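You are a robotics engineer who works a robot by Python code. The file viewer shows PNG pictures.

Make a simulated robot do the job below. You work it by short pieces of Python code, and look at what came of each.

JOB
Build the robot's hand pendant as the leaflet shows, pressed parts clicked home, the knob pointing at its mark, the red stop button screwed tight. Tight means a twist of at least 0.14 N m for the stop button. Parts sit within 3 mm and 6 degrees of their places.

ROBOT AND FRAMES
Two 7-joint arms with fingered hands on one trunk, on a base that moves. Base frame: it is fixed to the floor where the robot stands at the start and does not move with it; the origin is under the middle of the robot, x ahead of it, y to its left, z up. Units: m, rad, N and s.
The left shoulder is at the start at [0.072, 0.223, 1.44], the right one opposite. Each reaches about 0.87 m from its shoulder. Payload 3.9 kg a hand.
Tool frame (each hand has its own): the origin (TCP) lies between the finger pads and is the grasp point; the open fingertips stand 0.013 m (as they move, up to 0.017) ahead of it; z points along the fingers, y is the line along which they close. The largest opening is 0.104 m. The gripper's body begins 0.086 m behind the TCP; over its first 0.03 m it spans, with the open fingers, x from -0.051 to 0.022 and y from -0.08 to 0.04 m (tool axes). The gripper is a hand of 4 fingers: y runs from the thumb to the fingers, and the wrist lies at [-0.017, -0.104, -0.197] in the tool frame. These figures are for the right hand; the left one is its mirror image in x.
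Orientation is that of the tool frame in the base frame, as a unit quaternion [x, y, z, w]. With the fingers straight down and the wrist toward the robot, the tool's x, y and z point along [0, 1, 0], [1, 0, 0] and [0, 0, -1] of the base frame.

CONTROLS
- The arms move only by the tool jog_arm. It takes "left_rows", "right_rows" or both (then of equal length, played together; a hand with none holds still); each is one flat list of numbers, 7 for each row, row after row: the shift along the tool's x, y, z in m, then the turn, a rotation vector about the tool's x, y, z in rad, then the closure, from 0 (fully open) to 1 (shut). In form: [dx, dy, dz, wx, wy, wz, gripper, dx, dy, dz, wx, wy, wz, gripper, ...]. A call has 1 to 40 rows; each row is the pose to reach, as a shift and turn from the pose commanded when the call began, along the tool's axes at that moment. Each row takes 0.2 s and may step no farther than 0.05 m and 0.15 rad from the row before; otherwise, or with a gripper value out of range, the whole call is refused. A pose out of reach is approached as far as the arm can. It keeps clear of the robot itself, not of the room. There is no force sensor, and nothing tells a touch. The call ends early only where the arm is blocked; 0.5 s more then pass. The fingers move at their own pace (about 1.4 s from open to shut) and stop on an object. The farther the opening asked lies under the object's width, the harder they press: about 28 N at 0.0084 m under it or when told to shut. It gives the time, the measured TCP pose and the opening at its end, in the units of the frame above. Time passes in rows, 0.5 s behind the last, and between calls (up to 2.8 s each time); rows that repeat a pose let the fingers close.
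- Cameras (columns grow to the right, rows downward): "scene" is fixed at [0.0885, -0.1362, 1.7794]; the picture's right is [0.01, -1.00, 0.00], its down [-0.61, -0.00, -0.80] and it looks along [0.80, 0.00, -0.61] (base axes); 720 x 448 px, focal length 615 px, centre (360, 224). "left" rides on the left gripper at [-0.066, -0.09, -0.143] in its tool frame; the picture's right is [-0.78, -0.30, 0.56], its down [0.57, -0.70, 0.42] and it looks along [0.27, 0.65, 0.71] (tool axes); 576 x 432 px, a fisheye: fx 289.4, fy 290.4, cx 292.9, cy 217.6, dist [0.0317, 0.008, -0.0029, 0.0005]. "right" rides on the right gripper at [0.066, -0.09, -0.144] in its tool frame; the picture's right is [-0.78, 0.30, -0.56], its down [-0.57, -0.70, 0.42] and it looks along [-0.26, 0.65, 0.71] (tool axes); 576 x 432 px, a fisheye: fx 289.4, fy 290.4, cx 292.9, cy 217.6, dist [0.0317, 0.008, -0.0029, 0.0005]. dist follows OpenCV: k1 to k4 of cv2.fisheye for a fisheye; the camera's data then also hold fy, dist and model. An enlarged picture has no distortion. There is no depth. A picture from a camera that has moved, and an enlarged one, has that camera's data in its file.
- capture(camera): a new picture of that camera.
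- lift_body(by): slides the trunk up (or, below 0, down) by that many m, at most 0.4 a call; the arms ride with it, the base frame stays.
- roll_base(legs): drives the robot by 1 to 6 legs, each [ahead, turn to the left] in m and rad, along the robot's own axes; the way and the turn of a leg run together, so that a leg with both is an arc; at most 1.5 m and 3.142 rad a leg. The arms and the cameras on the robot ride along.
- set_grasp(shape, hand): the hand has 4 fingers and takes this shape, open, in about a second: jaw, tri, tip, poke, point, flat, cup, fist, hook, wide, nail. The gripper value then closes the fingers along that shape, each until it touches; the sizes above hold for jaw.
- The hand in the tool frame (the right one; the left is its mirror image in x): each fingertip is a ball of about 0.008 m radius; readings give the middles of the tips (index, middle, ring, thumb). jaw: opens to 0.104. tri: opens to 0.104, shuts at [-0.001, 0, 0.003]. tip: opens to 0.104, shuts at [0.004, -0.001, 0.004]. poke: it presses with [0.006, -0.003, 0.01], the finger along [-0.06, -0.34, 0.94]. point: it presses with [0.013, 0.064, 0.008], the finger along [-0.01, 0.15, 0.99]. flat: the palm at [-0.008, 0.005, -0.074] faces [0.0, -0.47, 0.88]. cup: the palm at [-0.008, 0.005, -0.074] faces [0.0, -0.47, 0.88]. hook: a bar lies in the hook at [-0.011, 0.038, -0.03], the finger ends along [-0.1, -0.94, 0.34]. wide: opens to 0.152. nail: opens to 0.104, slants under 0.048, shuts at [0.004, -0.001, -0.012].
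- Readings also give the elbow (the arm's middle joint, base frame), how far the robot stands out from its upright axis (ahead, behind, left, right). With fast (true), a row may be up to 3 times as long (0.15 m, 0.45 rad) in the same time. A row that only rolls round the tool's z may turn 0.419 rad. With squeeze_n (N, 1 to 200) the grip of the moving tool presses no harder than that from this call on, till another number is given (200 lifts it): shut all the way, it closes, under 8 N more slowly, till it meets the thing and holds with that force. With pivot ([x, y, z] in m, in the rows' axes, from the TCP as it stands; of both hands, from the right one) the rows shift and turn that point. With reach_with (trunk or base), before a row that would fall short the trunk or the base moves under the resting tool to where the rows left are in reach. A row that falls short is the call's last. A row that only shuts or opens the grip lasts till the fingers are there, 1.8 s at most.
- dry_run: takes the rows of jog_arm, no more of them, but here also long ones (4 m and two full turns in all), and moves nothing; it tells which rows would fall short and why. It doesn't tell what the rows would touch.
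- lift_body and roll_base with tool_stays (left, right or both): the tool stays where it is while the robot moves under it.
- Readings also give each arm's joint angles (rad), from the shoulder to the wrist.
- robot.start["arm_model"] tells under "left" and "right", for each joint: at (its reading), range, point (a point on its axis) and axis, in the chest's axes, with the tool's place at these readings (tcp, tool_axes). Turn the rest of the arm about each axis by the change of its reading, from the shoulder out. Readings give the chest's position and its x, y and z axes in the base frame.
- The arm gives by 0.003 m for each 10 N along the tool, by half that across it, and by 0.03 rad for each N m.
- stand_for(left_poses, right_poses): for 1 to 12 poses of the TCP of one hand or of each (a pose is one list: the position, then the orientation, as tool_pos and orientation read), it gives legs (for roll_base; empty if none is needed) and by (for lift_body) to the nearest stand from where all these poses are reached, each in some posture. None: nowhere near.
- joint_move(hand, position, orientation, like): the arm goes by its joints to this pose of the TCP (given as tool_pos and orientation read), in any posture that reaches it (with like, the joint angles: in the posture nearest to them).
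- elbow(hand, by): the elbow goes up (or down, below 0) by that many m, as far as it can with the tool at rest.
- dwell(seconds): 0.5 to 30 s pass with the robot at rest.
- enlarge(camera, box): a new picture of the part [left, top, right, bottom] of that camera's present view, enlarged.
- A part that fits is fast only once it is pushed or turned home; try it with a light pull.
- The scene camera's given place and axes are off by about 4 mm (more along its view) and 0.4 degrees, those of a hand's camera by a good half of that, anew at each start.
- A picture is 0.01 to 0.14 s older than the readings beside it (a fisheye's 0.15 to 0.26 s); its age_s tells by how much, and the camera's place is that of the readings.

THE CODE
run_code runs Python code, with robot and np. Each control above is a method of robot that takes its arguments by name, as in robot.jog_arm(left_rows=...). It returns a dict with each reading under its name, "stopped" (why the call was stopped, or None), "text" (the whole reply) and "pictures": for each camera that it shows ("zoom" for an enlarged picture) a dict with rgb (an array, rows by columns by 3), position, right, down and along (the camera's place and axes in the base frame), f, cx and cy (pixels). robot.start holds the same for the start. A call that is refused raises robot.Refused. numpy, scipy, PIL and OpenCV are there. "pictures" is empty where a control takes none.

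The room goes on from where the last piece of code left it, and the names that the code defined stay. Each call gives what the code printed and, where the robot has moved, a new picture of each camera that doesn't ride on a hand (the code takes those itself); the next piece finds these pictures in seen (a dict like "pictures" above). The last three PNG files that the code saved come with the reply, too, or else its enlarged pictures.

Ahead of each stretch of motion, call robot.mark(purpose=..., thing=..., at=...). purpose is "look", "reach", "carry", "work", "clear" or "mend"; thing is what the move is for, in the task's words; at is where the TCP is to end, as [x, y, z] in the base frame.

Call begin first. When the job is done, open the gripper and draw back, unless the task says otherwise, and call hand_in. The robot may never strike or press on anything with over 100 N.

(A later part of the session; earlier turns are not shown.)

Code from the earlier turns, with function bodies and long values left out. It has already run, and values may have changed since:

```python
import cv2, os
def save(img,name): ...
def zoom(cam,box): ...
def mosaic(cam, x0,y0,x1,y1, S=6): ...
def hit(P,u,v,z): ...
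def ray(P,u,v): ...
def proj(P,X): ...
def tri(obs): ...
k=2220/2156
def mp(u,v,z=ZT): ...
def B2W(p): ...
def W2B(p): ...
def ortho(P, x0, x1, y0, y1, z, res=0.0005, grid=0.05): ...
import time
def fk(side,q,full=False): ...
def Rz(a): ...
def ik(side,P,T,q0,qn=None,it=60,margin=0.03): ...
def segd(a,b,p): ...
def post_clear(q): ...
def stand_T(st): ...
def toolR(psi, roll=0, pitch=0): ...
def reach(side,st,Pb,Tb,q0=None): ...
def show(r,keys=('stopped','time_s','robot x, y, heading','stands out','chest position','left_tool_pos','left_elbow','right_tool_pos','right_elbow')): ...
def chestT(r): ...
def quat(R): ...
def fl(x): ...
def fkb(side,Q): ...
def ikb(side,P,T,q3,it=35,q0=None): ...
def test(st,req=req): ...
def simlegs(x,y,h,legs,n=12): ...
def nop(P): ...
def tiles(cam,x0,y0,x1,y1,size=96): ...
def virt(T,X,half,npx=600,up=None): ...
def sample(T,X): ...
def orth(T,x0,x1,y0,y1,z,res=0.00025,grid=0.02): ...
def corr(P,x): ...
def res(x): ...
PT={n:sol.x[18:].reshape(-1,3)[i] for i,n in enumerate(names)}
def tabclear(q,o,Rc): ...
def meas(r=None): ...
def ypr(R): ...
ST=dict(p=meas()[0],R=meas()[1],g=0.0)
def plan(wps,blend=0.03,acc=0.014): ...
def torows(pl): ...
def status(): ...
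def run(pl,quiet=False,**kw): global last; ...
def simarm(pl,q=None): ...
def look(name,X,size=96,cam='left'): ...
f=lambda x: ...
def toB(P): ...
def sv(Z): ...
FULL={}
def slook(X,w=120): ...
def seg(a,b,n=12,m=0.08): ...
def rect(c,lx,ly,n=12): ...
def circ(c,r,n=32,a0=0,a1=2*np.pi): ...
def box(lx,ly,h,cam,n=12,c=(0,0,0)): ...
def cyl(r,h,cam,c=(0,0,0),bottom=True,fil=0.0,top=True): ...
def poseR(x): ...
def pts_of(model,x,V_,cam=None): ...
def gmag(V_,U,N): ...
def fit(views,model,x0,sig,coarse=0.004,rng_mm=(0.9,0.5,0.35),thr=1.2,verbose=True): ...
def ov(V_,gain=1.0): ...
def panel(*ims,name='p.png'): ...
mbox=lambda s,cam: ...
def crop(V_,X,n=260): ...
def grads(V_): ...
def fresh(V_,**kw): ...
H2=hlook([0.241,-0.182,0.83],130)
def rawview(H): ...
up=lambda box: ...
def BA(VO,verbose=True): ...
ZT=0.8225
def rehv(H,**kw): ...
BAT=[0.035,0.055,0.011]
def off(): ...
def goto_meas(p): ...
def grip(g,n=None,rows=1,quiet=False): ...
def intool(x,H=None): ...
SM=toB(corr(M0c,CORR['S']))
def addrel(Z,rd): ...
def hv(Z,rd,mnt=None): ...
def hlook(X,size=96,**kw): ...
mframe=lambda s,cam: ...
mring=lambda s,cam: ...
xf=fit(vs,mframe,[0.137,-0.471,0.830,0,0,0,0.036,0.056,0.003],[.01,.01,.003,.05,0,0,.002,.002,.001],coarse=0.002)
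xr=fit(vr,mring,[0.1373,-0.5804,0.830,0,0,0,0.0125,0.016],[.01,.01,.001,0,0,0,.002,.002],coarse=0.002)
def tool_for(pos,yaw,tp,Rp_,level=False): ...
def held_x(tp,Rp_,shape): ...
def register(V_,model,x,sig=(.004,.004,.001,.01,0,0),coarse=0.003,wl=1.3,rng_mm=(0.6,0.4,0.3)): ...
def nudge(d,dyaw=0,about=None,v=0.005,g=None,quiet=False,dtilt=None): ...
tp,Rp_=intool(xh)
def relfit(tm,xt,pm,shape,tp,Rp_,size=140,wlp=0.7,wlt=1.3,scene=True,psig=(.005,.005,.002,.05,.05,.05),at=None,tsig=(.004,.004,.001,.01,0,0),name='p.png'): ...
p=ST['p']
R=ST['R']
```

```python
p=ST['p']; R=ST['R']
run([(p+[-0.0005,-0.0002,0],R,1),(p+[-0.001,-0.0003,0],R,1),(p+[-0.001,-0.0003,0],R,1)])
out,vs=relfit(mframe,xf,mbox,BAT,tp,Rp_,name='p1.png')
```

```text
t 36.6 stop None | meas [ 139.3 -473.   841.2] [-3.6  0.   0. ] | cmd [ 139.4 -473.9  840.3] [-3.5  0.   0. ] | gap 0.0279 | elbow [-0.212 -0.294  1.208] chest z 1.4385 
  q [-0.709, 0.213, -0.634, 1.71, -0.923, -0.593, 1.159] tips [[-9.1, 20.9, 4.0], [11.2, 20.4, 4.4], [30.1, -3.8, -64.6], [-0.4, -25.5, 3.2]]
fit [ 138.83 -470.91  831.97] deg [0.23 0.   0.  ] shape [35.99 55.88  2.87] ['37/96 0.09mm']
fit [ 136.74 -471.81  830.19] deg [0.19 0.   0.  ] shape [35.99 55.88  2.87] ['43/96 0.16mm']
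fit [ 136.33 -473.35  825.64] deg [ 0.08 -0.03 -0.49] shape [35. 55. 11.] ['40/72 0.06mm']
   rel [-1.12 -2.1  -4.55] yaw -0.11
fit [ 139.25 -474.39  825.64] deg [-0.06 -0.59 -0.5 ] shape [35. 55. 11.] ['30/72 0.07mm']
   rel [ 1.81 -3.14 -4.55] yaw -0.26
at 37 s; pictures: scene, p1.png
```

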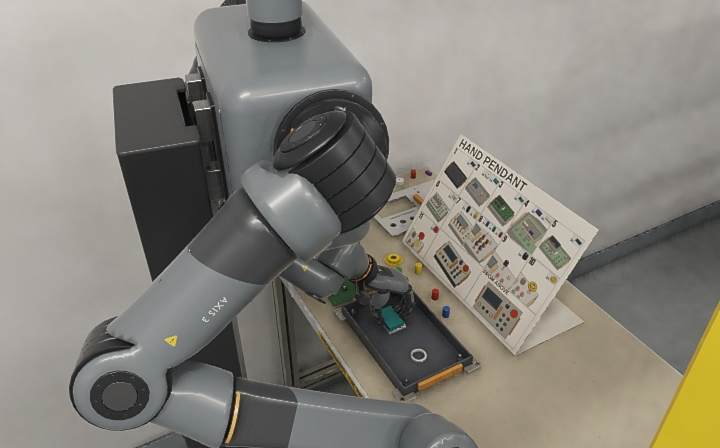

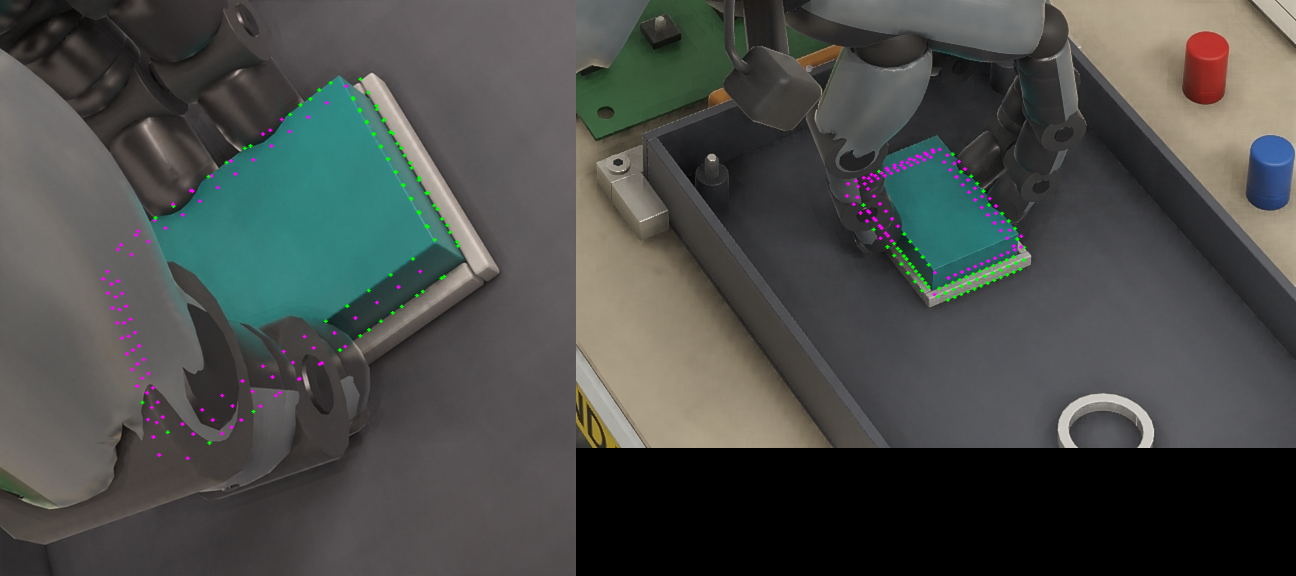

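```python
p=ST['p']; R=ST['R']
robot.mark(purpose='work',thing='press the teal battery home',at=fl(B2W(p+[0,0,0.003])))
run([(p,R,0.55),(p+[0,0,0.004],R,0.55),(p+[0,0,0.011],R,0.55),(p+[0,0,0.016],R,0.6)])
def fitpart(V_,model,x,sig,wl=0.7,**kw):
    Q=fresh(V_,wl=wl); kw.setdefault('rng_mm',(1,0.5,0.3)); xx=fit([Q],model,x,list(sig)+[0]*(len(x)-len(sig)),**kw); V_.setdefault('ov',[]).extend(Q['ov']); return xx
mtop=lambda s,cam:rect([0,0,s[2]],s[0],s[1])
Sx=slook(xf[:3]); Hx=hlook(xf[:3],140)
xs=fitpart(Sx,mtop,[*xf[:2],0.825,*xf[3:6],*BAT],[0,0,.004,0,0,0],coarse=0,rng_mm=(2,1,0.5))
panel(Hx,Sx)
```

```text
t 38.7 stop None | meas [ 139.7 -473.7  858.1] [-3.6  0.   0. ] | cmd [ 139.4 -473.9  856.3] [-3.5  0.   0. ] | gap 0.0417 | elbow [-0.219 -0.285  1.215] chest z 1.4385 
  q [-0.73, 0.23, -0.646, 1.778, -0.887, -0.628, 1.114] tips [[-9.0, 28.0, 3.7], [11.4, 28.2, 4.0], [29.8, -6.1, -53.9], [0.4, -29.0, 3.3]]
fit [ 137.44 -471.25  826.08] deg [0.19 0.   0.  ] shape [35. 55. 11.] ['35/48 0.31mm']
at 39 s; pictures: scene, p.png
```

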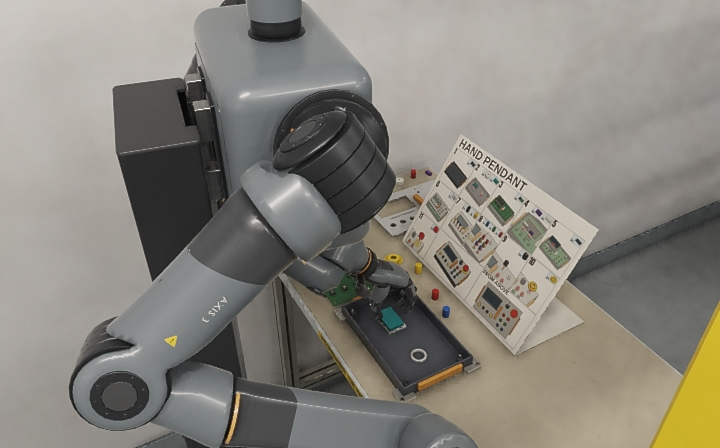

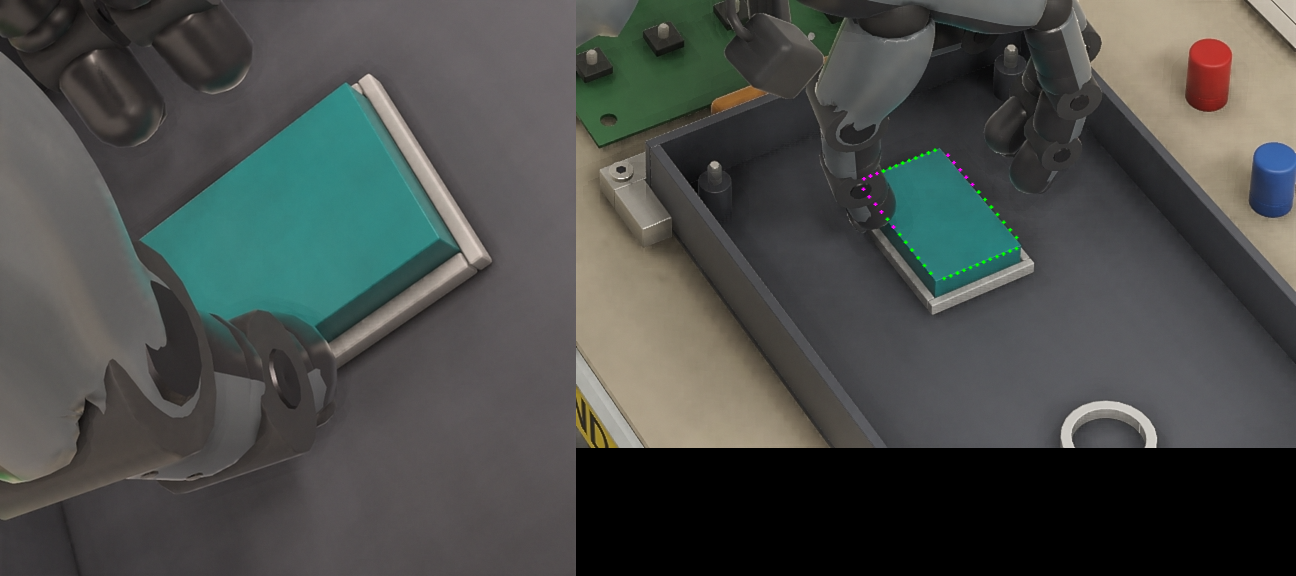

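```python
before=Sx
p=ST['p']+[-0.001,0.001,0]; R=ST['R']
run([(p,R,1.0),(p,R,1.0)]+[(np.r_[p[:2],z],R,1.0) for z in (0.852,0.848,0.845,0.843,0.841,0.841)])
Sx=slook(xf[:3]); xs=fitpart(Sx,mtop,[*xf[:2],0.826,*xf[3:6],*BAT],[0,0,.004,0,0,0],coarse=0,rng_mm=(1.5,1,0.5))
panel(Sx)
```

```text
t 40.8 stop None | meas [ 136.4 -474.1  849.4] [-3.6 -0.   0.4] | cmd [ 138.4 -472.9  841. ] [-3.5  0.   0. ] | gap 0.0001 | elbow [-0.217 -0.288  1.211] chest z 1.4398 
  q [-0.719, 0.22, -0.642, 1.745, -0.89, -0.614, 1.122] tips [[-7.0, 1.6, 2.5], [11.7, 0.8, 1.6], [30.4, -7.2, -55.3], [1.9, -10.5, 2.9]]
fit [ 137.44 -471.25  825.84] deg [0.19 0.   0.  ] shape [35. 55. 11.] ['21/48 0.19mm']
at 41 s; pictures: scene, p.png
```

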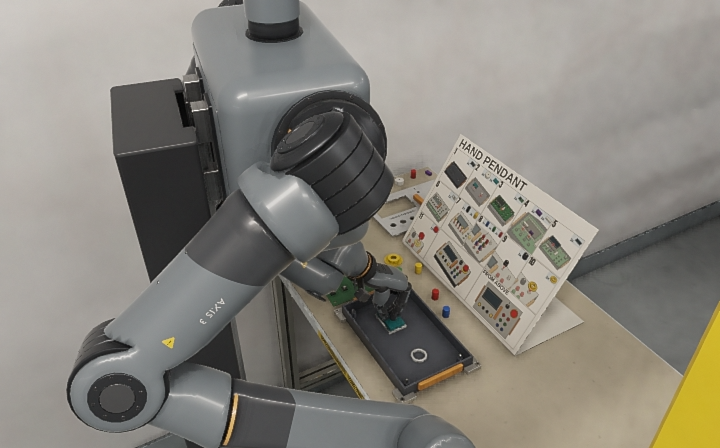

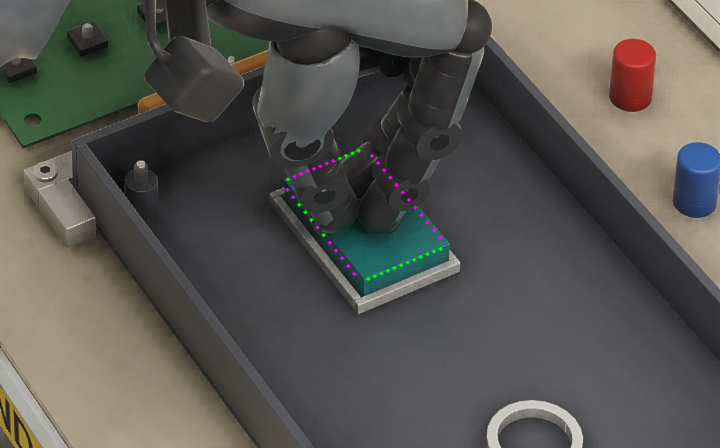

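```python
mcap=lambda s,cam:cyl(s[0],s[1],cam,fil=0.001)
def sm_at(u,v,z): return hit(SM,u*k,v*k,z)
PARTS={}
ims=[]
for n,(u,v,r_,h_) in dict(yel1=(131,537,.008,.021),blk1=(272,493,.008,.021),knob=(748,362,.011,.016),blk2=(843,335,.008,.021),buzz=(929,320,.012,.011),red1=(1010,270,.008,.021),yel2=(1039,816,.008,.021),grn1=(925,842,.008,.021),red2=(1138,967,.008,.021),blu1=(1201,1068,.008,.021)).items():
    X=sm_at(u,v,ZT+h_); c_=crop(SM,X-[0,0,h_/2],140); c_['wl']=1.0; print(n,end=' ')
    PARTS[n]=fit([c_],mcap,[X[0],X[1],ZT,0,0,0,r_,h_],[.005,.005,0,0,0,0,.002,.003],coarse=0.002,rng_mm=(1.5,1,0.7)); ims.append(c_)
X=sm_at(1099,275,ZT+0.008); c_=crop(SM,X,140); c_['wl']=0.7
PARTS['purple']=fit([c_],mbox,[X[0],X[1],ZT,0.1,0,0,0.01,0.02,0.008],[.005,.005,0,.3,0,0,.003,.003,.003],coarse=0.002,rng_mm=(1.5,1,0.7)); ims.append(c_)
X=sm_at(565,482,ZT+0.01); c_=crop(SM,X,280)
PARTS['disp']=fit([c_],mbox,[X[0],X[1],ZT,0.0,0,0,0.058,0.11,0.009],[.005,.005,0,.1,0,0,.003,.003,.003],coarse=0.003,rng_mm=(1.5,1,0.7))
panel(*ims,c_)
```

```text
yel1 fit [ 29.44 -15.26 822.5 ] deg [0. 0. 0.] shape [ 7.76 23.08] ['50/50 0.04mm']
blk1 fit [ 96.85 -14.54 822.5 ] deg [0. 0. 0.] shape [ 7.73 23.15] ['50/50 0.04mm']
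knob fit [338.44 -18.54 822.5 ] deg [0. 0. 0.] shape [11.69 14.02] ['39/50 0.19mm']
blk2 fit [385.76 -26.03 822.5 ] deg [0. 0. 0.] shape [ 7.7  23.14] ['50/50 0.06mm']
buzz fit [435.97 -22.65 822.5 ] deg [0. 0. 0.] shape [11.81 12.62] ['50/50 0.10mm']
red1 fit [486.72 -15.55 822.5 ] deg [0. 0. 0.] shape [ 7.65 22.97] ['50/50 0.04mm']
yel2 fit [ 276.39 -364.95  822.5 ] deg [0. 0. 0.] shape [ 7.75 23.21] ['50/50 0.03mm']
grn1 fit [ 228.38 -356.41  822.5 ] deg [0. 0. 0.] shape [ 7.71 23.19] ['50/50 0.05mm']
red2 fit [ 261.86 -456.04  822.5 ] deg [0. 0. 0.] shape [ 7.72 23.14] ['50/50 0.04mm']
blu1 fit [ 251.6  -511.85  822.5 ] deg [0. 0. 0.] shape [ 7.76 23.18] ['50/50 0.03mm']
fit [534.61 -22.14 822.5 ] deg [10.25  0.    0.  ] shape [ 9.88 19.7   7.84] ['68/72 0.12mm']
fit [222.15 -53.93 822.5 ] deg [0.4 0.  0. ] shape [ 57.27 109.55   8.61] ['72/72 0.07mm']
at 41 s; pictures: p.png
```

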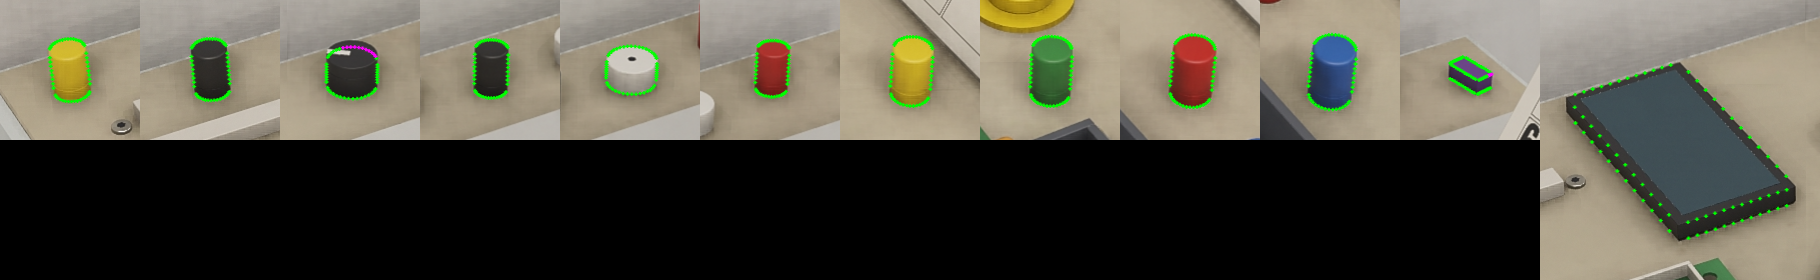

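```python
def dry(pl):
    t=robot.dry_run(left_rows=torows(pl[:40]))['text']; return t.split('\n')[0]
def gfor(gap): return float(np.interp(-gap,[-0.1036,-0.0697,-0.0515,-0.0417,0],[0,0.3,0.5,0.6,1.0]))
xz=PARTS['buzz']
robot.mark(purpose='reach',thing='white buzzer',at=fl(B2W([xz[0],xz[1],0.834])))
p=ST['p']
wp=[(np.r_[p[:2],0.875],ST['R'],1,0.02),([0.16,-0.40,0.93],toolR(0),0.9,0.04),([0.24,-0.13,0.94],toolR(0),0.7,0.045),([0.40,-0.075,0.925],toolR(3),gfor(0.038),0.04)]
pl=plan(wp,blend=0.06); sm=simarm(pl); print(len(pl),sm[-1],max(s[1] for s in sm)); d=dry(pl); print(d)
print(dry(plan(wp+[([xz[0],xz[1],0.875],toolR(57),0.6,0.03),([xz[0],xz[1],0.833],toolR(57),0.6,0.02)])))
if d.startswith('every'): run(pl)
```

```text
17 (array([-0.093 ,  1.2106, -0.5916,  1.4153,  0.671 , -0.2907,  0.752 ]), np.float64(8.316138286106798e-09), array([ 0.0074, -0.0857,  1.3216])) 6.738502776692205e-08
every row is in reach
every row is in reach
t 45.4 stop None | meas [400.8 -77.6 926.4] [ 3.   0.2 -0.2] | cmd [400. -75. 925.] [3. 0. 0.] | gap 0.0374 | elbow [ 0.007 -0.087  1.321] chest z 1.4385 
  q [-0.106, 1.223, -0.588, 1.433, 0.637, -0.286, 0.792] tips [[-9.0, 25.7, 4.3], [11.0, 26.6, 3.7], [29.1, -6.9, -54.1], [1.3, -26.0, 2.9]]
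at 45 s; pictures: scene
```

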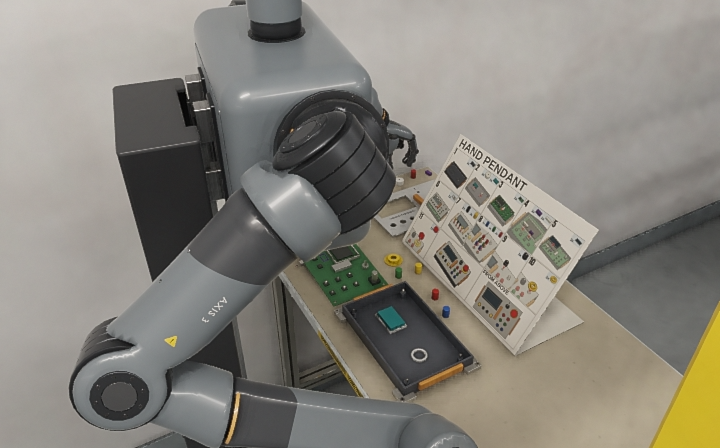

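```python
Hb=hlook([0.52,-0.33,0.83],170); Hz=hlook(xz[:3]+[0,0,0.006],120)
panel(FULL['F']['rgb'],Hb,Hz)
```

```text
at 45 s; pictures: p.png
```

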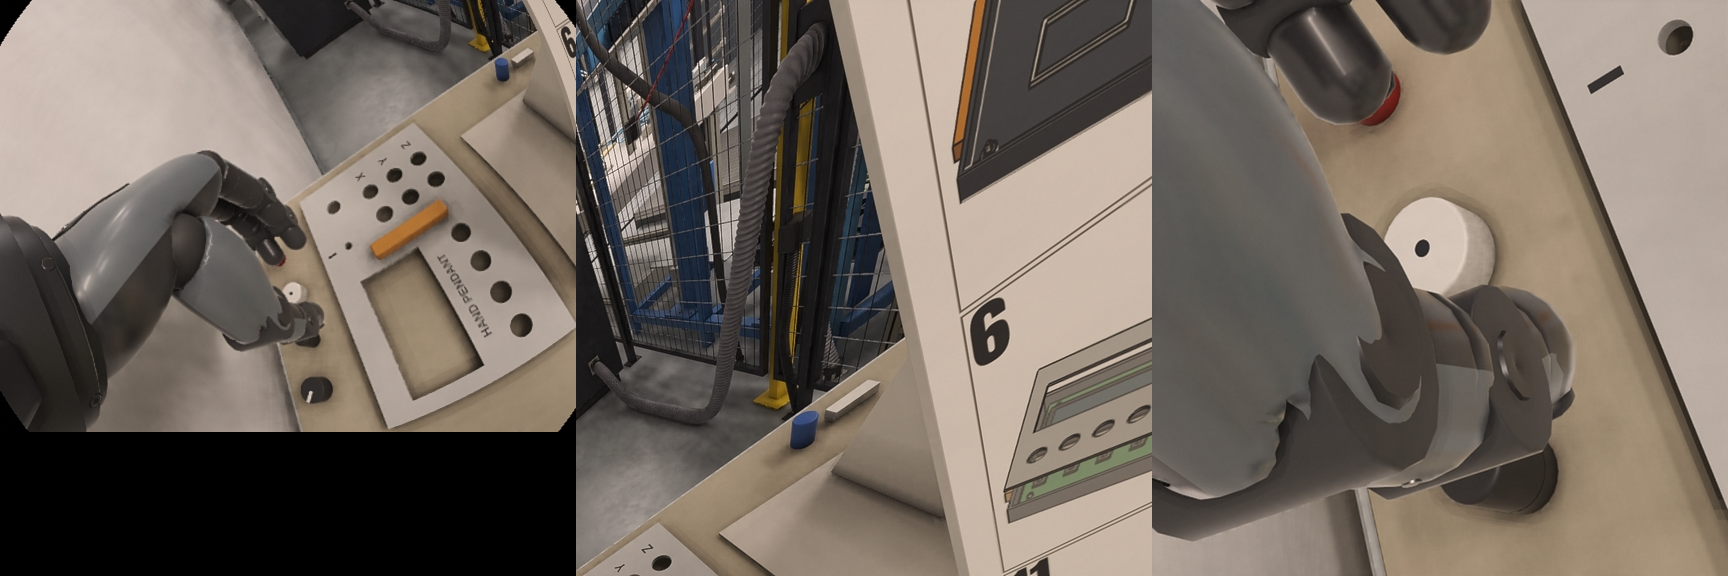

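```python
rd=Hb['rd']
Hb2=hv(zoom('left',[490,20,560,90]),rd); Hb3=hv(zoom('left',[456,50,576,170]),rd)
Fh=hv(FULL['F'],rd)
print('blue',hit(Fh,502,76,ZT),'white',hit(Fh,523,59,ZT),'plate corner',hit(Fh,461,135,ZT),'strut',hit(Fh,521,98,ZT),'edge',hit(Fh,536,47,ZT), 'cam',Fh['position'])
mtopc=lambda s,cam:[circ([0,0,s[1]],s[0]-0.0008),circ([0,0,s[1]],0.0017,12)]
xz2=fitpart(Hz,mcap,[*xz[:6],0.012,0.012],[.005,.005,0,0,0,0,.001,.001],wl=1.3)
panel(Hb2,Hb3,Hz)
HC=[hlook(p,110) for p in ([0.34,-0.10,0.83],[0.34,-0.19,0.83],[0.43,-0.14,0.83],[0.50,-0.10,0.83],[0.49,-0.19,0.83])]; Hk=hlook([0.338,-0.0185,0.835],60)
```

```text
blue [ 0.5311 -0.3491  0.8225] white [ 0.5345 -0.3911  0.8225] plate corner [ 0.4962 -0.2542  0.8225] strut [ 0.4906 -0.3382  0.8225] edge [ 0.5387 -0.4221  0.8225] cam [ 0.3147 -0.1501  1.0685]
fit [439.61 -23.21 822.5 ] deg [0. 0. 0.] shape [11.79 12.68] ['32/50 0.06mm']
at 45 s; pictures: p.png
```

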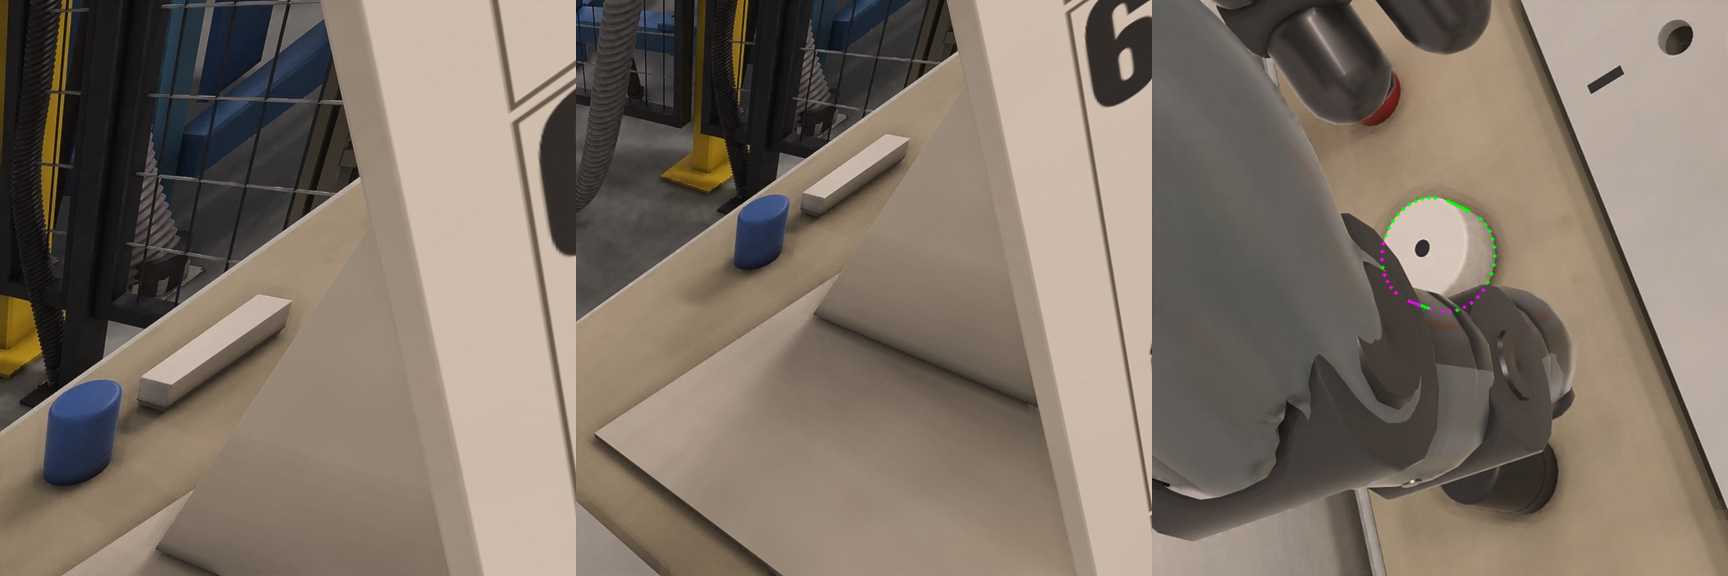

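```python
PARTS['blu2']=np.array([0.533,-0.351,ZT,0,0,0,.0077,.023])
tg=np.array([0.438,-0.023,0.860])
pl=plan([(tg+[0,0,0.025],toolR(57),gfor(0.038),0.04),(tg,toolR(57),gfor(0.038),0.012)]); print(dry(pl)); run(pl)
```

```text
every row is in reach
t 48.3 stop None | meas [438.  -23.8 860.2] [56.9  0.2  0. ] | cmd [438. -23. 860.] [57.  0.  0.] | gap 0.0374 | elbow [ 0.072 -0.188  1.224] chest z 1.4384 
  q [0.199, 0.698, -0.36, 0.822, 0.115, -0.744, 1.459] tips [[-9.0, 25.7, 4.3], [11.0, 26.6, 3.7], [29.1, -6.9, -54.1], [1.3, -26.0, 2.9]]
at 48 s; pictures: scene
```

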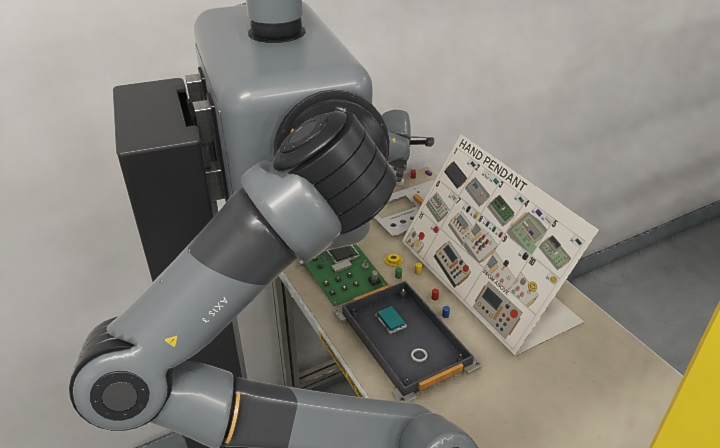

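```python
Hz=hlook(xz2[:3]+[0,0,0.006],120)
xz3=fitpart(Hz,mcap,[*xz2[:6],0.0118,0.0126],[.005,.005,0,0,0,0,.0003,.0005],wl=1.3,coarse=0.005); print(intool(xz3)[0]*1000)
panel(Hz,FULL['F']['rgb'])
```

```text
fit [441.41 -22.69 822.5 ] deg [0. 0. 0.] shape [11.78 12.37] ['50/50 0.04mm']
[-2.3517  2.7851 37.6932]
at 48 s; pictures: p.png
```

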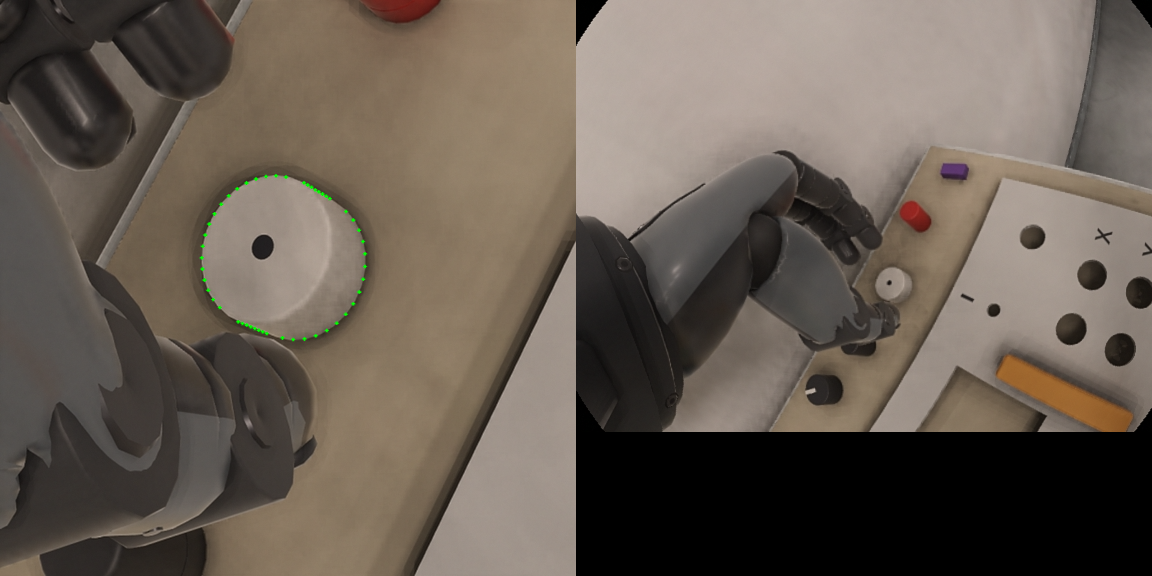

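```python
def descend_to(xpart,tpxy,ztcp,dpsi=0,v=0.008):
    """move so that the measured part ends at tool xy = tpxy and the TCP at ztcp (by readings)"""
    pm,Rm=meas(); Rn=Rz(np.radians(dpsi))@ST['R']
    want=xpart[:3]-Rz(np.radians(dpsi))@Rm@np.array([tpxy[0],tpxy[1],0]); want[2]=ztcp
    t=ST['p']+(want-pm); mid=t.copy(); mid[2]=t[2]+0.55*(ST['p'][2]-t[2])
    return plan([(mid,Rn,ST['g'],0.012),(t,Rn,ST['g'],v)])
run(descend_to(xz3,(0.001,-0.0015),0.8345))
grip(1.0,8)
BUZ=[0.0118,0.0124]
Hz=hlook(xz3[:3]+[0,0,0.006],110)
xz4=fitpart(Hz,mcap,[*xz3[:6],*BUZ],[.005,.005,0,0,0,0],wl=1.3,coarse=0.004); print(intool(xz4)[0]*1000)
panel(Hz)
```

```text
t 49.6 stop None | meas [444.3 -22.4 834.5] [56.9  0.2  0. ] | cmd [443.1 -21.2 834.3] [57.  0.  0.] | gap 0.0374 | elbow [ 0.102 -0.214  1.22 ] chest z 1.4384 
  q [0.319, 0.63, -0.414, 0.56, 0.098, -0.611, 1.475] tips [[-9.0, 25.7, 4.3], [11.0, 26.6, 3.7], [29.1, -6.9, -54.1], [1.3, -26.0, 2.9]]
t 50.9 stop None | meas [444.  -22.1 834.8] [57.   0.2  0. ] | cmd [443.1 -21.2 834.3] [57.  0.  0.] | gap 0.0154 | elbow [ 0.102 -0.214  1.22 ] chest z 1.4384 
  q [0.318, 0.63, -0.414, 0.562, 0.098, -0.613, 1.475] tips [[-7.3, 11.2, 4.0], [11.6, 16.5, 3.4], [29.1, -6.9, -54.1], [-0.1, -21.1, 3.0]]
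fit [441.23 -23.44 822.5 ] deg [0. 0. 0.] shape [11.8 12.4] ['23/50 0.08mm']
[ 1.5435 -2.6417 12.3047]
at 51 s; pictures: scene, p.png
```

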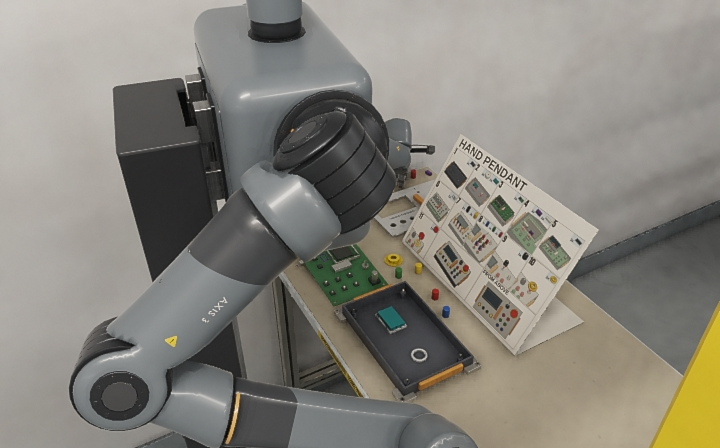

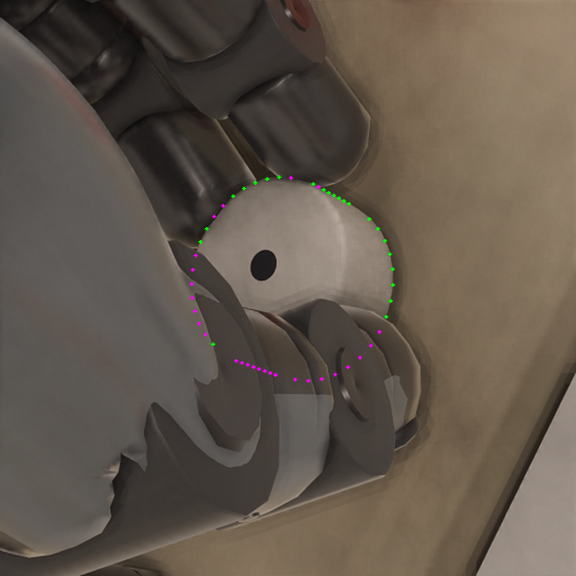

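```python
def tipov(H):
    im=np.ascontiguousarray(np.clip(H['rgb']*1.5,0,255).astype(np.uint8)); p,R=meas(H['rd'])
    for t in H['rd']['left_fingertips']:
        X=p+R@np.array(t); a=X-H['position']; a/=np.linalg.norm(a); e1=np.cross(a,[0,0,1]); e1/=np.linalg.norm(e1); e2=np.cross(a,e1)
        for an in np.linspace(0,2*np.pi,30,endpoint=False):
            u=proj(H,X+0.008*(np.cos(an)*e1+np.sin(an)*e2))
            if np.abs(u).max()<3000: cv2.circle(im,(int(u[0]),int(u[1])),1,(0,255,255),-1)
    return im
panel(tipov(Hz),tipov(rehv(H2)),tipov(Hx))
```

```text
at 51 s; pictures: p.png
```

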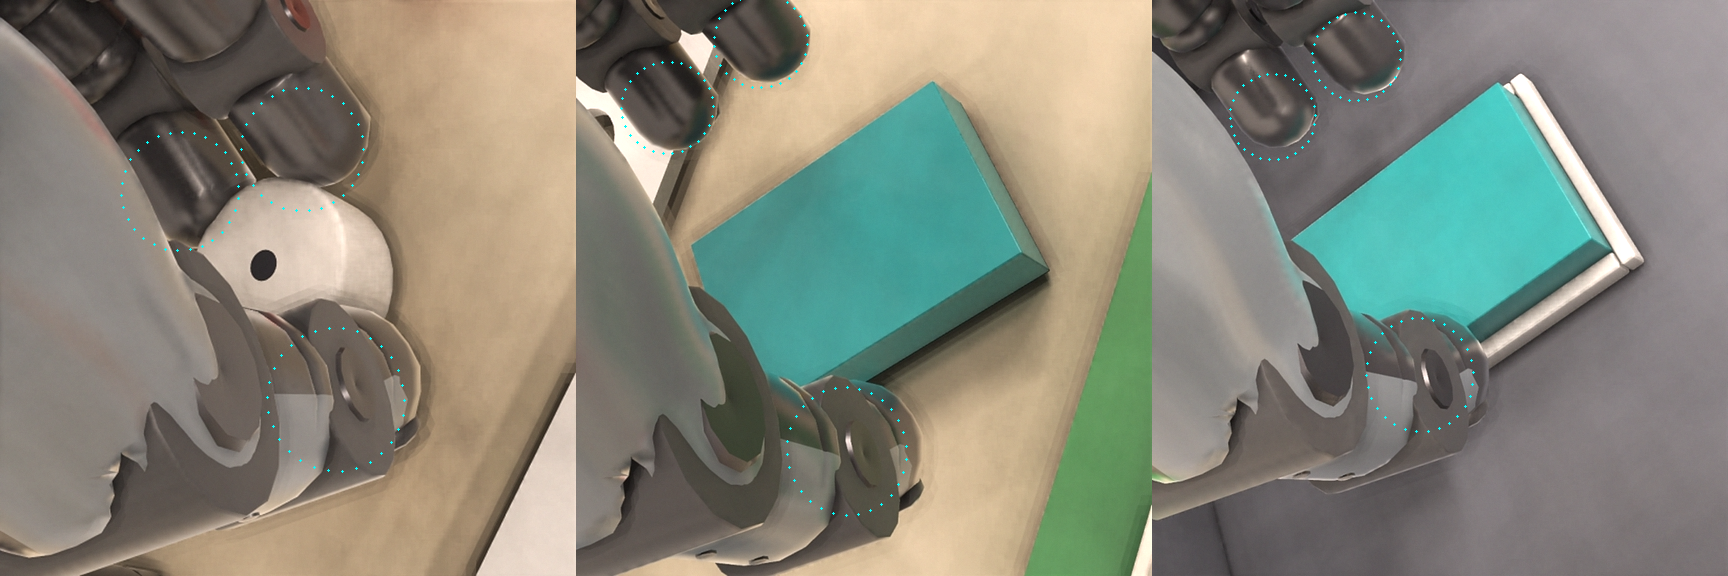

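```python
tp,Rp_=intool(xz4)
OFFC=np.array([0.0007,-0.0024,-0.001])   # map -> robot readings, near the case
Rt=toolR(-40); pt=np.r_[xr[:2],0.8305+0.007]+OFFC-Rt@tp
robot.mark(purpose='carry',thing='white buzzer into its ring in the case',at=fl(B2W(pt-[0,0,0.009])))
p=ST['p']
pl=plan([(p+[0,0,0.02],ST['R'],1,0.008),(p+[-0.01,-0.01,0.065],ST['R'],1,0.03),([0.25,-0.11,0.93],toolR(25),1,0.045),([0.15,-0.50,0.92],toolR(-30),1,0.045),(pt+[0,0,0.03],Rt,1,0.03),(pt,Rt,1,0.01)],blend=0.05)
sm=simarm(pl); print(len(pl),sm[-1],max(s[1] for s in sm)); d=dry(pl); print(d)
if d.startswith('every'): run(pl)
```

```text
26 (array([-0.2607,  0.4855, -1.0743,  1.7219, -0.5144, -0.6627,  0.8599]), np.float64(8.811450051632483e-09), array([-0.0857, -0.228 ,  1.177 ])) 1.6678604015317422e-07
every row is in reach
t 56.7 stop None | meas [ 139.2 -587.3  849.8] [-40.1  -0.2  -0. ] | cmd [ 139.4 -586.2  848.8] [-40.   0.   0.] | gap 0.0151 | elbow [-0.084 -0.23   1.178] chest z 1.4383 
  q [-0.253, 0.487, -1.08, 1.724, -0.506, -0.667, 0.862] tips [[-7.2, 11.3, 3.2], [11.8, 14.6, 3.8], [29.8, -5.3, -64.2], [-0.9, -18.0, 3.2]]
at 57 s; pictures: scene
```

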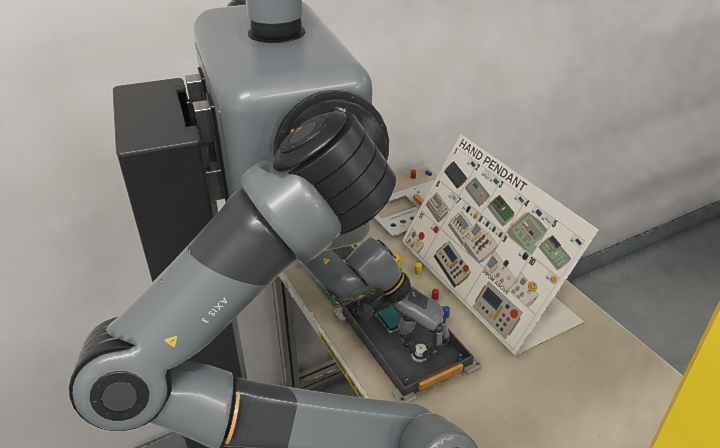

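```python
mbuz=lambda s,cam:cyl(s[0],s[1],cam,fil=0.001)+[circ([0,0,s[1]],0.0018,16)]
def relround(tm,xt,pm,shape,tp,size=110,wlp=1.3,wlt=1.3,name='p.png',at=None,tilt=0.0):
    p,R=meas(); x0=np.r_[p+R@tp,0,0,0,shape]; at=x0[:3] if at is None else at
    H=register(hlook(at,size),tm,xt,sig=(.004,.004,.0008,0,0,0),wl=wlt,coarse=0.005)
    S=register(slook(at),tm,xt,sig=(.001,.001,0,0,0,0),coarse=0.0005,wl=wlt)
    x0[:3]+=H['shift']; z=[0]*len(shape)
    a=fitpart(H,pm,x0,[.005,.005,0,0,tilt,tilt],wl=wlp,coarse=0.004)
    b=fitpart(S,pm,a,[.005,.005,0,0,0,0],wl=wlp,coarse=0.003)
    # meet the two sight lines
    da=a[:3]-H['position']; db=b[:3]-S['position']; da/=da[2]; db/=db[2]
    t=-((a-b)[:3]@(da-db))/((da-db)@(da-db)); X=(a[:3]+b[:3]+t*(da+db))/2
    print('rel hand',((a-xt[:len(a)] if 0 else a[:3]-xt[:3])*1000).round(2),'scene',((b[:3]-xt[:3])*1000).round(2),'stereo',((X-xt[:3])*1000).round(2),'miss',round(np.linalg.norm((a-b)[:3]+t*(da-db))*1000,2))
    panel(H,S,name=name); return X-xt[:3],a,b,H,S
rel,a,b,H,S=relround(mring,xr,mbuz,BUZ,tp)
```

```text
fit [ 138.69 -582.4   829.95] deg [0. 0. 0.] shape [12.3  15.92] ['25/64 0.08mm']
fit [ 138.72 -581.54  830.7 ] deg [0. 0. 0.] shape [12.3  15.92] ['33/64 0.12mm']
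fit [ 138.51 -581.83  838.24] deg [0. 0. 0.] shape [11.8 12.4] ['27/66 0.10mm']
fit [ 139.23 -582.37  838.24] deg [0. 0. 0.] shape [11.8 12.4] ['48/66 0.20mm']
rel hand [ 0.81 -0.89  7.54] scene [ 1.53 -1.43  7.54] stereo [ 1.76 -0.82  6.58] miss 0.56
at 57 s; pictures: p.png
```

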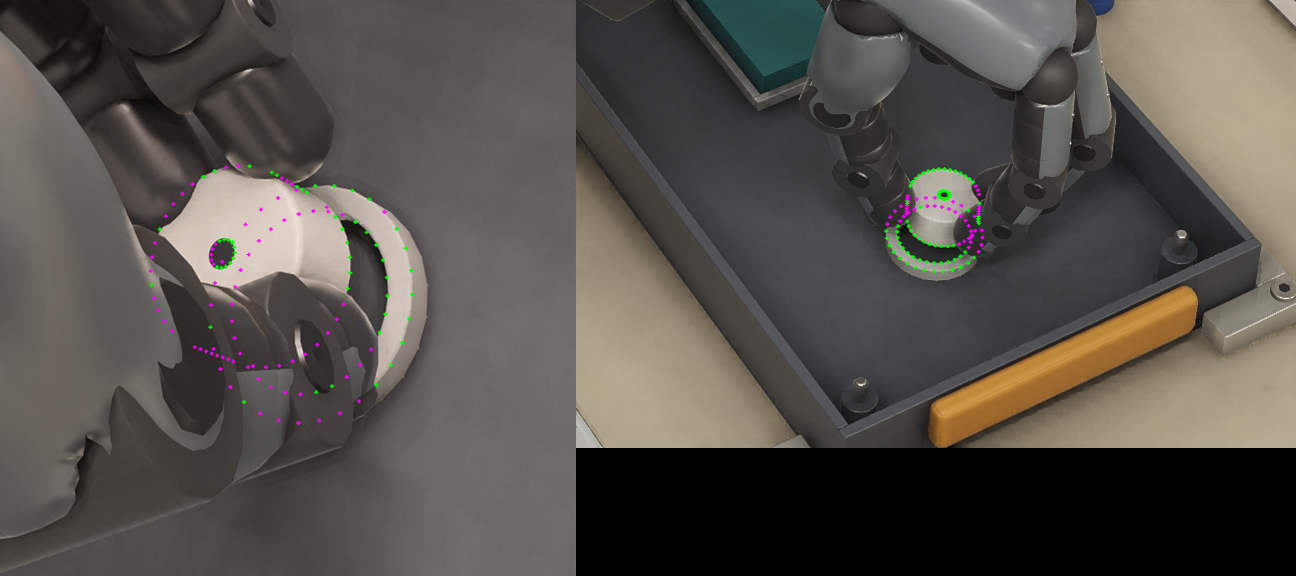

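```python
x0=np.r_[xr[:3]+rel,0,0,0,BUZ]
vs=[fresh(H),fresh(S)]
xx=fit(vs,mbuz,x0,[.003,.003,.002,0,.1,.1,0,0],coarse=0,rng_mm=(0.8,0.5,0.3)); print((xx[:3]-xr[:3])*1000)
def imshift(Va,Vb,X,n=24):
    """shift of the patch round X between two scene views, in px of Vb (same scale)"""
    ua=proj(Va,np.array(X)); ub=proj(Vb,np.array(X))
    A=cv2.getRectSubPix(cv2.cvtColor(Va['rgb'],cv2.COLOR_RGB2GRAY).astype(np.float32),(2*n,2*n),tuple(map(float,ua)))
    B=cv2.getRectSubPix(cv2.cvtColor(Vb['rgb'],cv2.COLOR_RGB2GRAY).astype(np.float32),(2*n+30,2*n+30),tuple(map(float,ub)))
    r=cv2.matchTemplate(B,A,cv2.TM_CCOEFF_NORMED); j,i=np.unravel_index(r.argmax(),r.shape)
    sub=lambda a,b,c:0.5*(a-c)/(a-2*b+c)
    if not(0<i<30 and 0<j<30): return np.array([np.nan,np.nan]),r.max()
    return np.array([i-15+sub(*r[j,i-1:i+2]),j-15+sub(*r[j-1:j+2,i])]),r.max()
S_=slook(a[:3])
pB={n:W2B(PT[n]) for n in PT}
for n,X in dict(pNR=pB['pNR'],pFR=pB['pNR']+[0.1235,0,0],screw=[0.2215,-0.657,0.8337]).items(): print(n,imshift(SM,S_,X))
panel(*vs)
```

```text
fit [ 139.93 -581.54  837.15] deg [ 0.    0.63 -1.96] shape [11.8 12.4] ['26/66 0.09mm', '47/66 0.23mm']
[ 2.2191 -0.599   6.4518]
pNR (array([3.6237, 0.2909]), np.float32(0.9013162))
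pFR (array([ 3.6938, -0.2986]), np.float32(0.9592801))
screw (array([0.6148, 0.5583]), np.float32(0.87795293))
at 57 s; pictures: p.png
```

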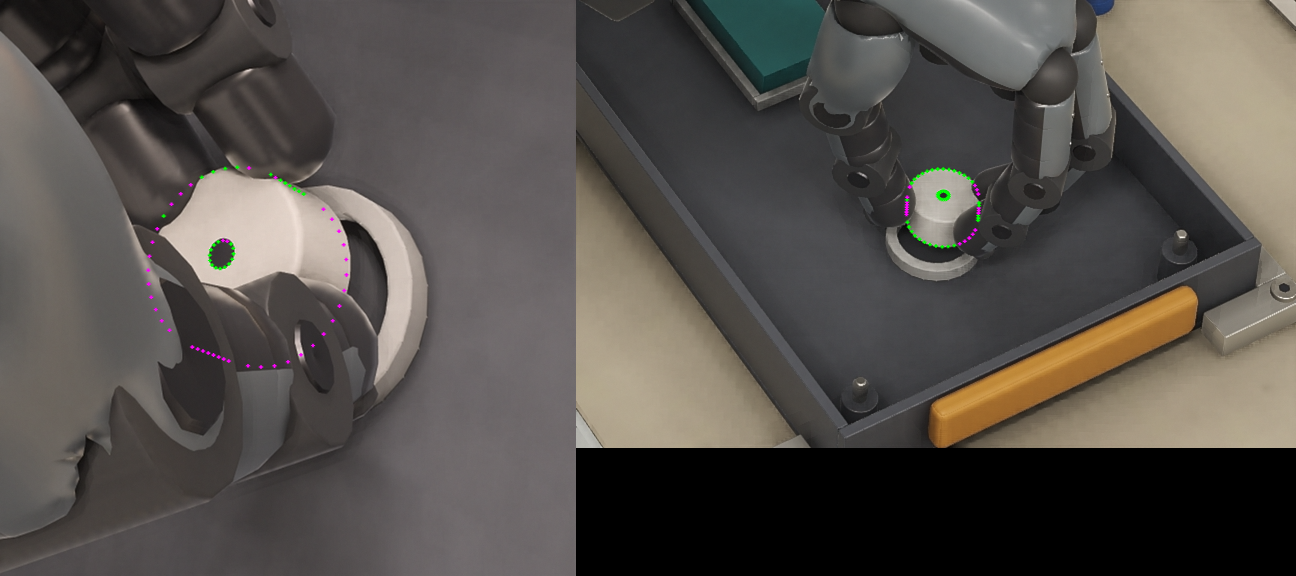

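```python
tp=intool(np.r_[a[:3]-H['shift'],0,0,0])[0]
nudge([-1.8,0.7,-4.7])
time.sleep(0)
```

```text
t 57.2 stop None | meas [ 138.  -585.6  845.9] [-40.1  -0.2  -0. ] | cmd [ 137.6 -585.5  844.1] [-40.   0.   0.] | gap 0.0151 | elbow [-0.084 -0.227  1.175] chest z 1.4383 
  q [-0.26, 0.483, -1.077, 1.709, -0.52, -0.651, 0.869] tips [[-7.2, 11.3, 3.2], [11.8, 14.6, 3.8], [29.8, -5.3, -64.2], [-0.9, -18.0, 3.2]]
at 57 s; pictures: scene
```

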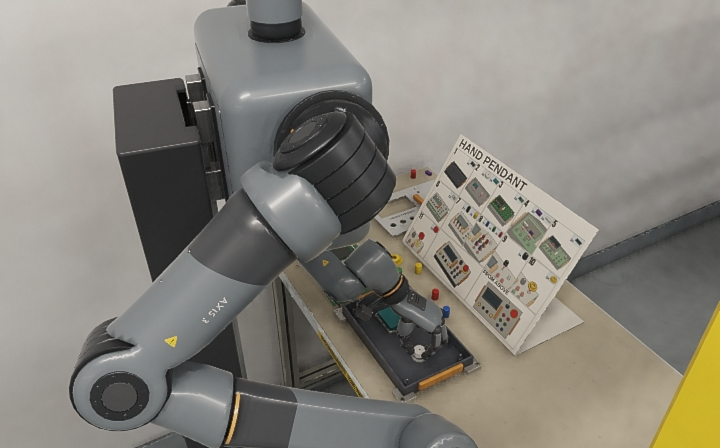

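```python
rel,a,b,H,S=relround(mring,xr,mbuz,BUZ,tp,size=80)
```

```text
fit [ 135.71 -580.86  830.17] deg [0. 0. 0.] shape [12.3  15.92] ['25/64 0.10mm']
fit [ 138.6  -581.53  830.7 ] deg [0. 0. 0.] shape [12.3  15.92] ['29/64 0.16mm']
fit [ 139.44 -581.26  834.12] deg [0. 0. 0.] shape [11.8 12.4] ['28/66 0.09mm']
fit [ 137.13 -581.25  834.12] deg [0. 0. 0.] shape [11.8 12.4] ['48/66 0.19mm']
rel hand [ 1.74 -0.32  3.42] scene [-0.58 -0.31  3.42] stereo [ 0.05 -0.61  4.26] miss 2.23
at 57 s; pictures: p.png
```

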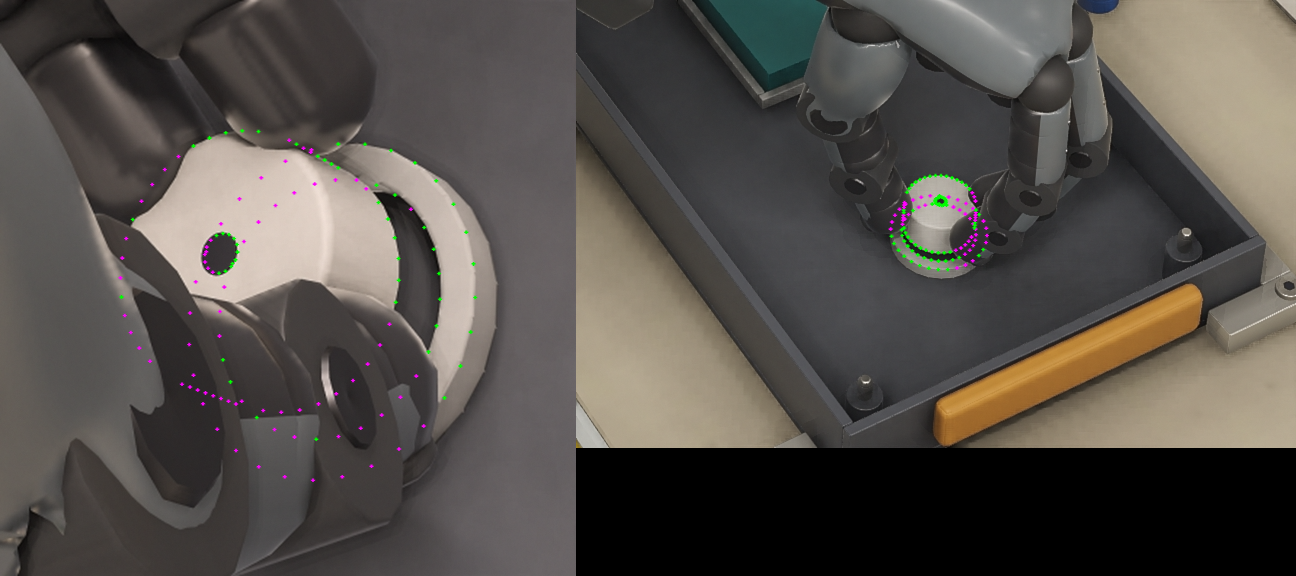

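```python
r=robot.capture(camera='left'); print(r['text'][:300]); print({k:v for k,v in r.items() if k not in('pictures','text')}); print(r['pictures']['left']['age_s'],H['raw']['age_s'],S['raw']['age_s'])
FULL['t']=None
H2_=hlook(held_x(tp,Rp_,BUZ)[:3],80)
print(np.abs(H2_['rgb'].astype(int)-H['rgb']).mean(), H2_['raw']['position'],H['raw']['position'])
panel(H2_['rgb'],H['rgb'])
```

```text
taken
{'stopped': None, 'taken': ''}
0.235 0.235 0.103
5.976758415316358 [ 0.8579 -0.1469  0.9889] [ 0.8579 -0.1469  0.9889]
at 57 s; pictures: p.png
```

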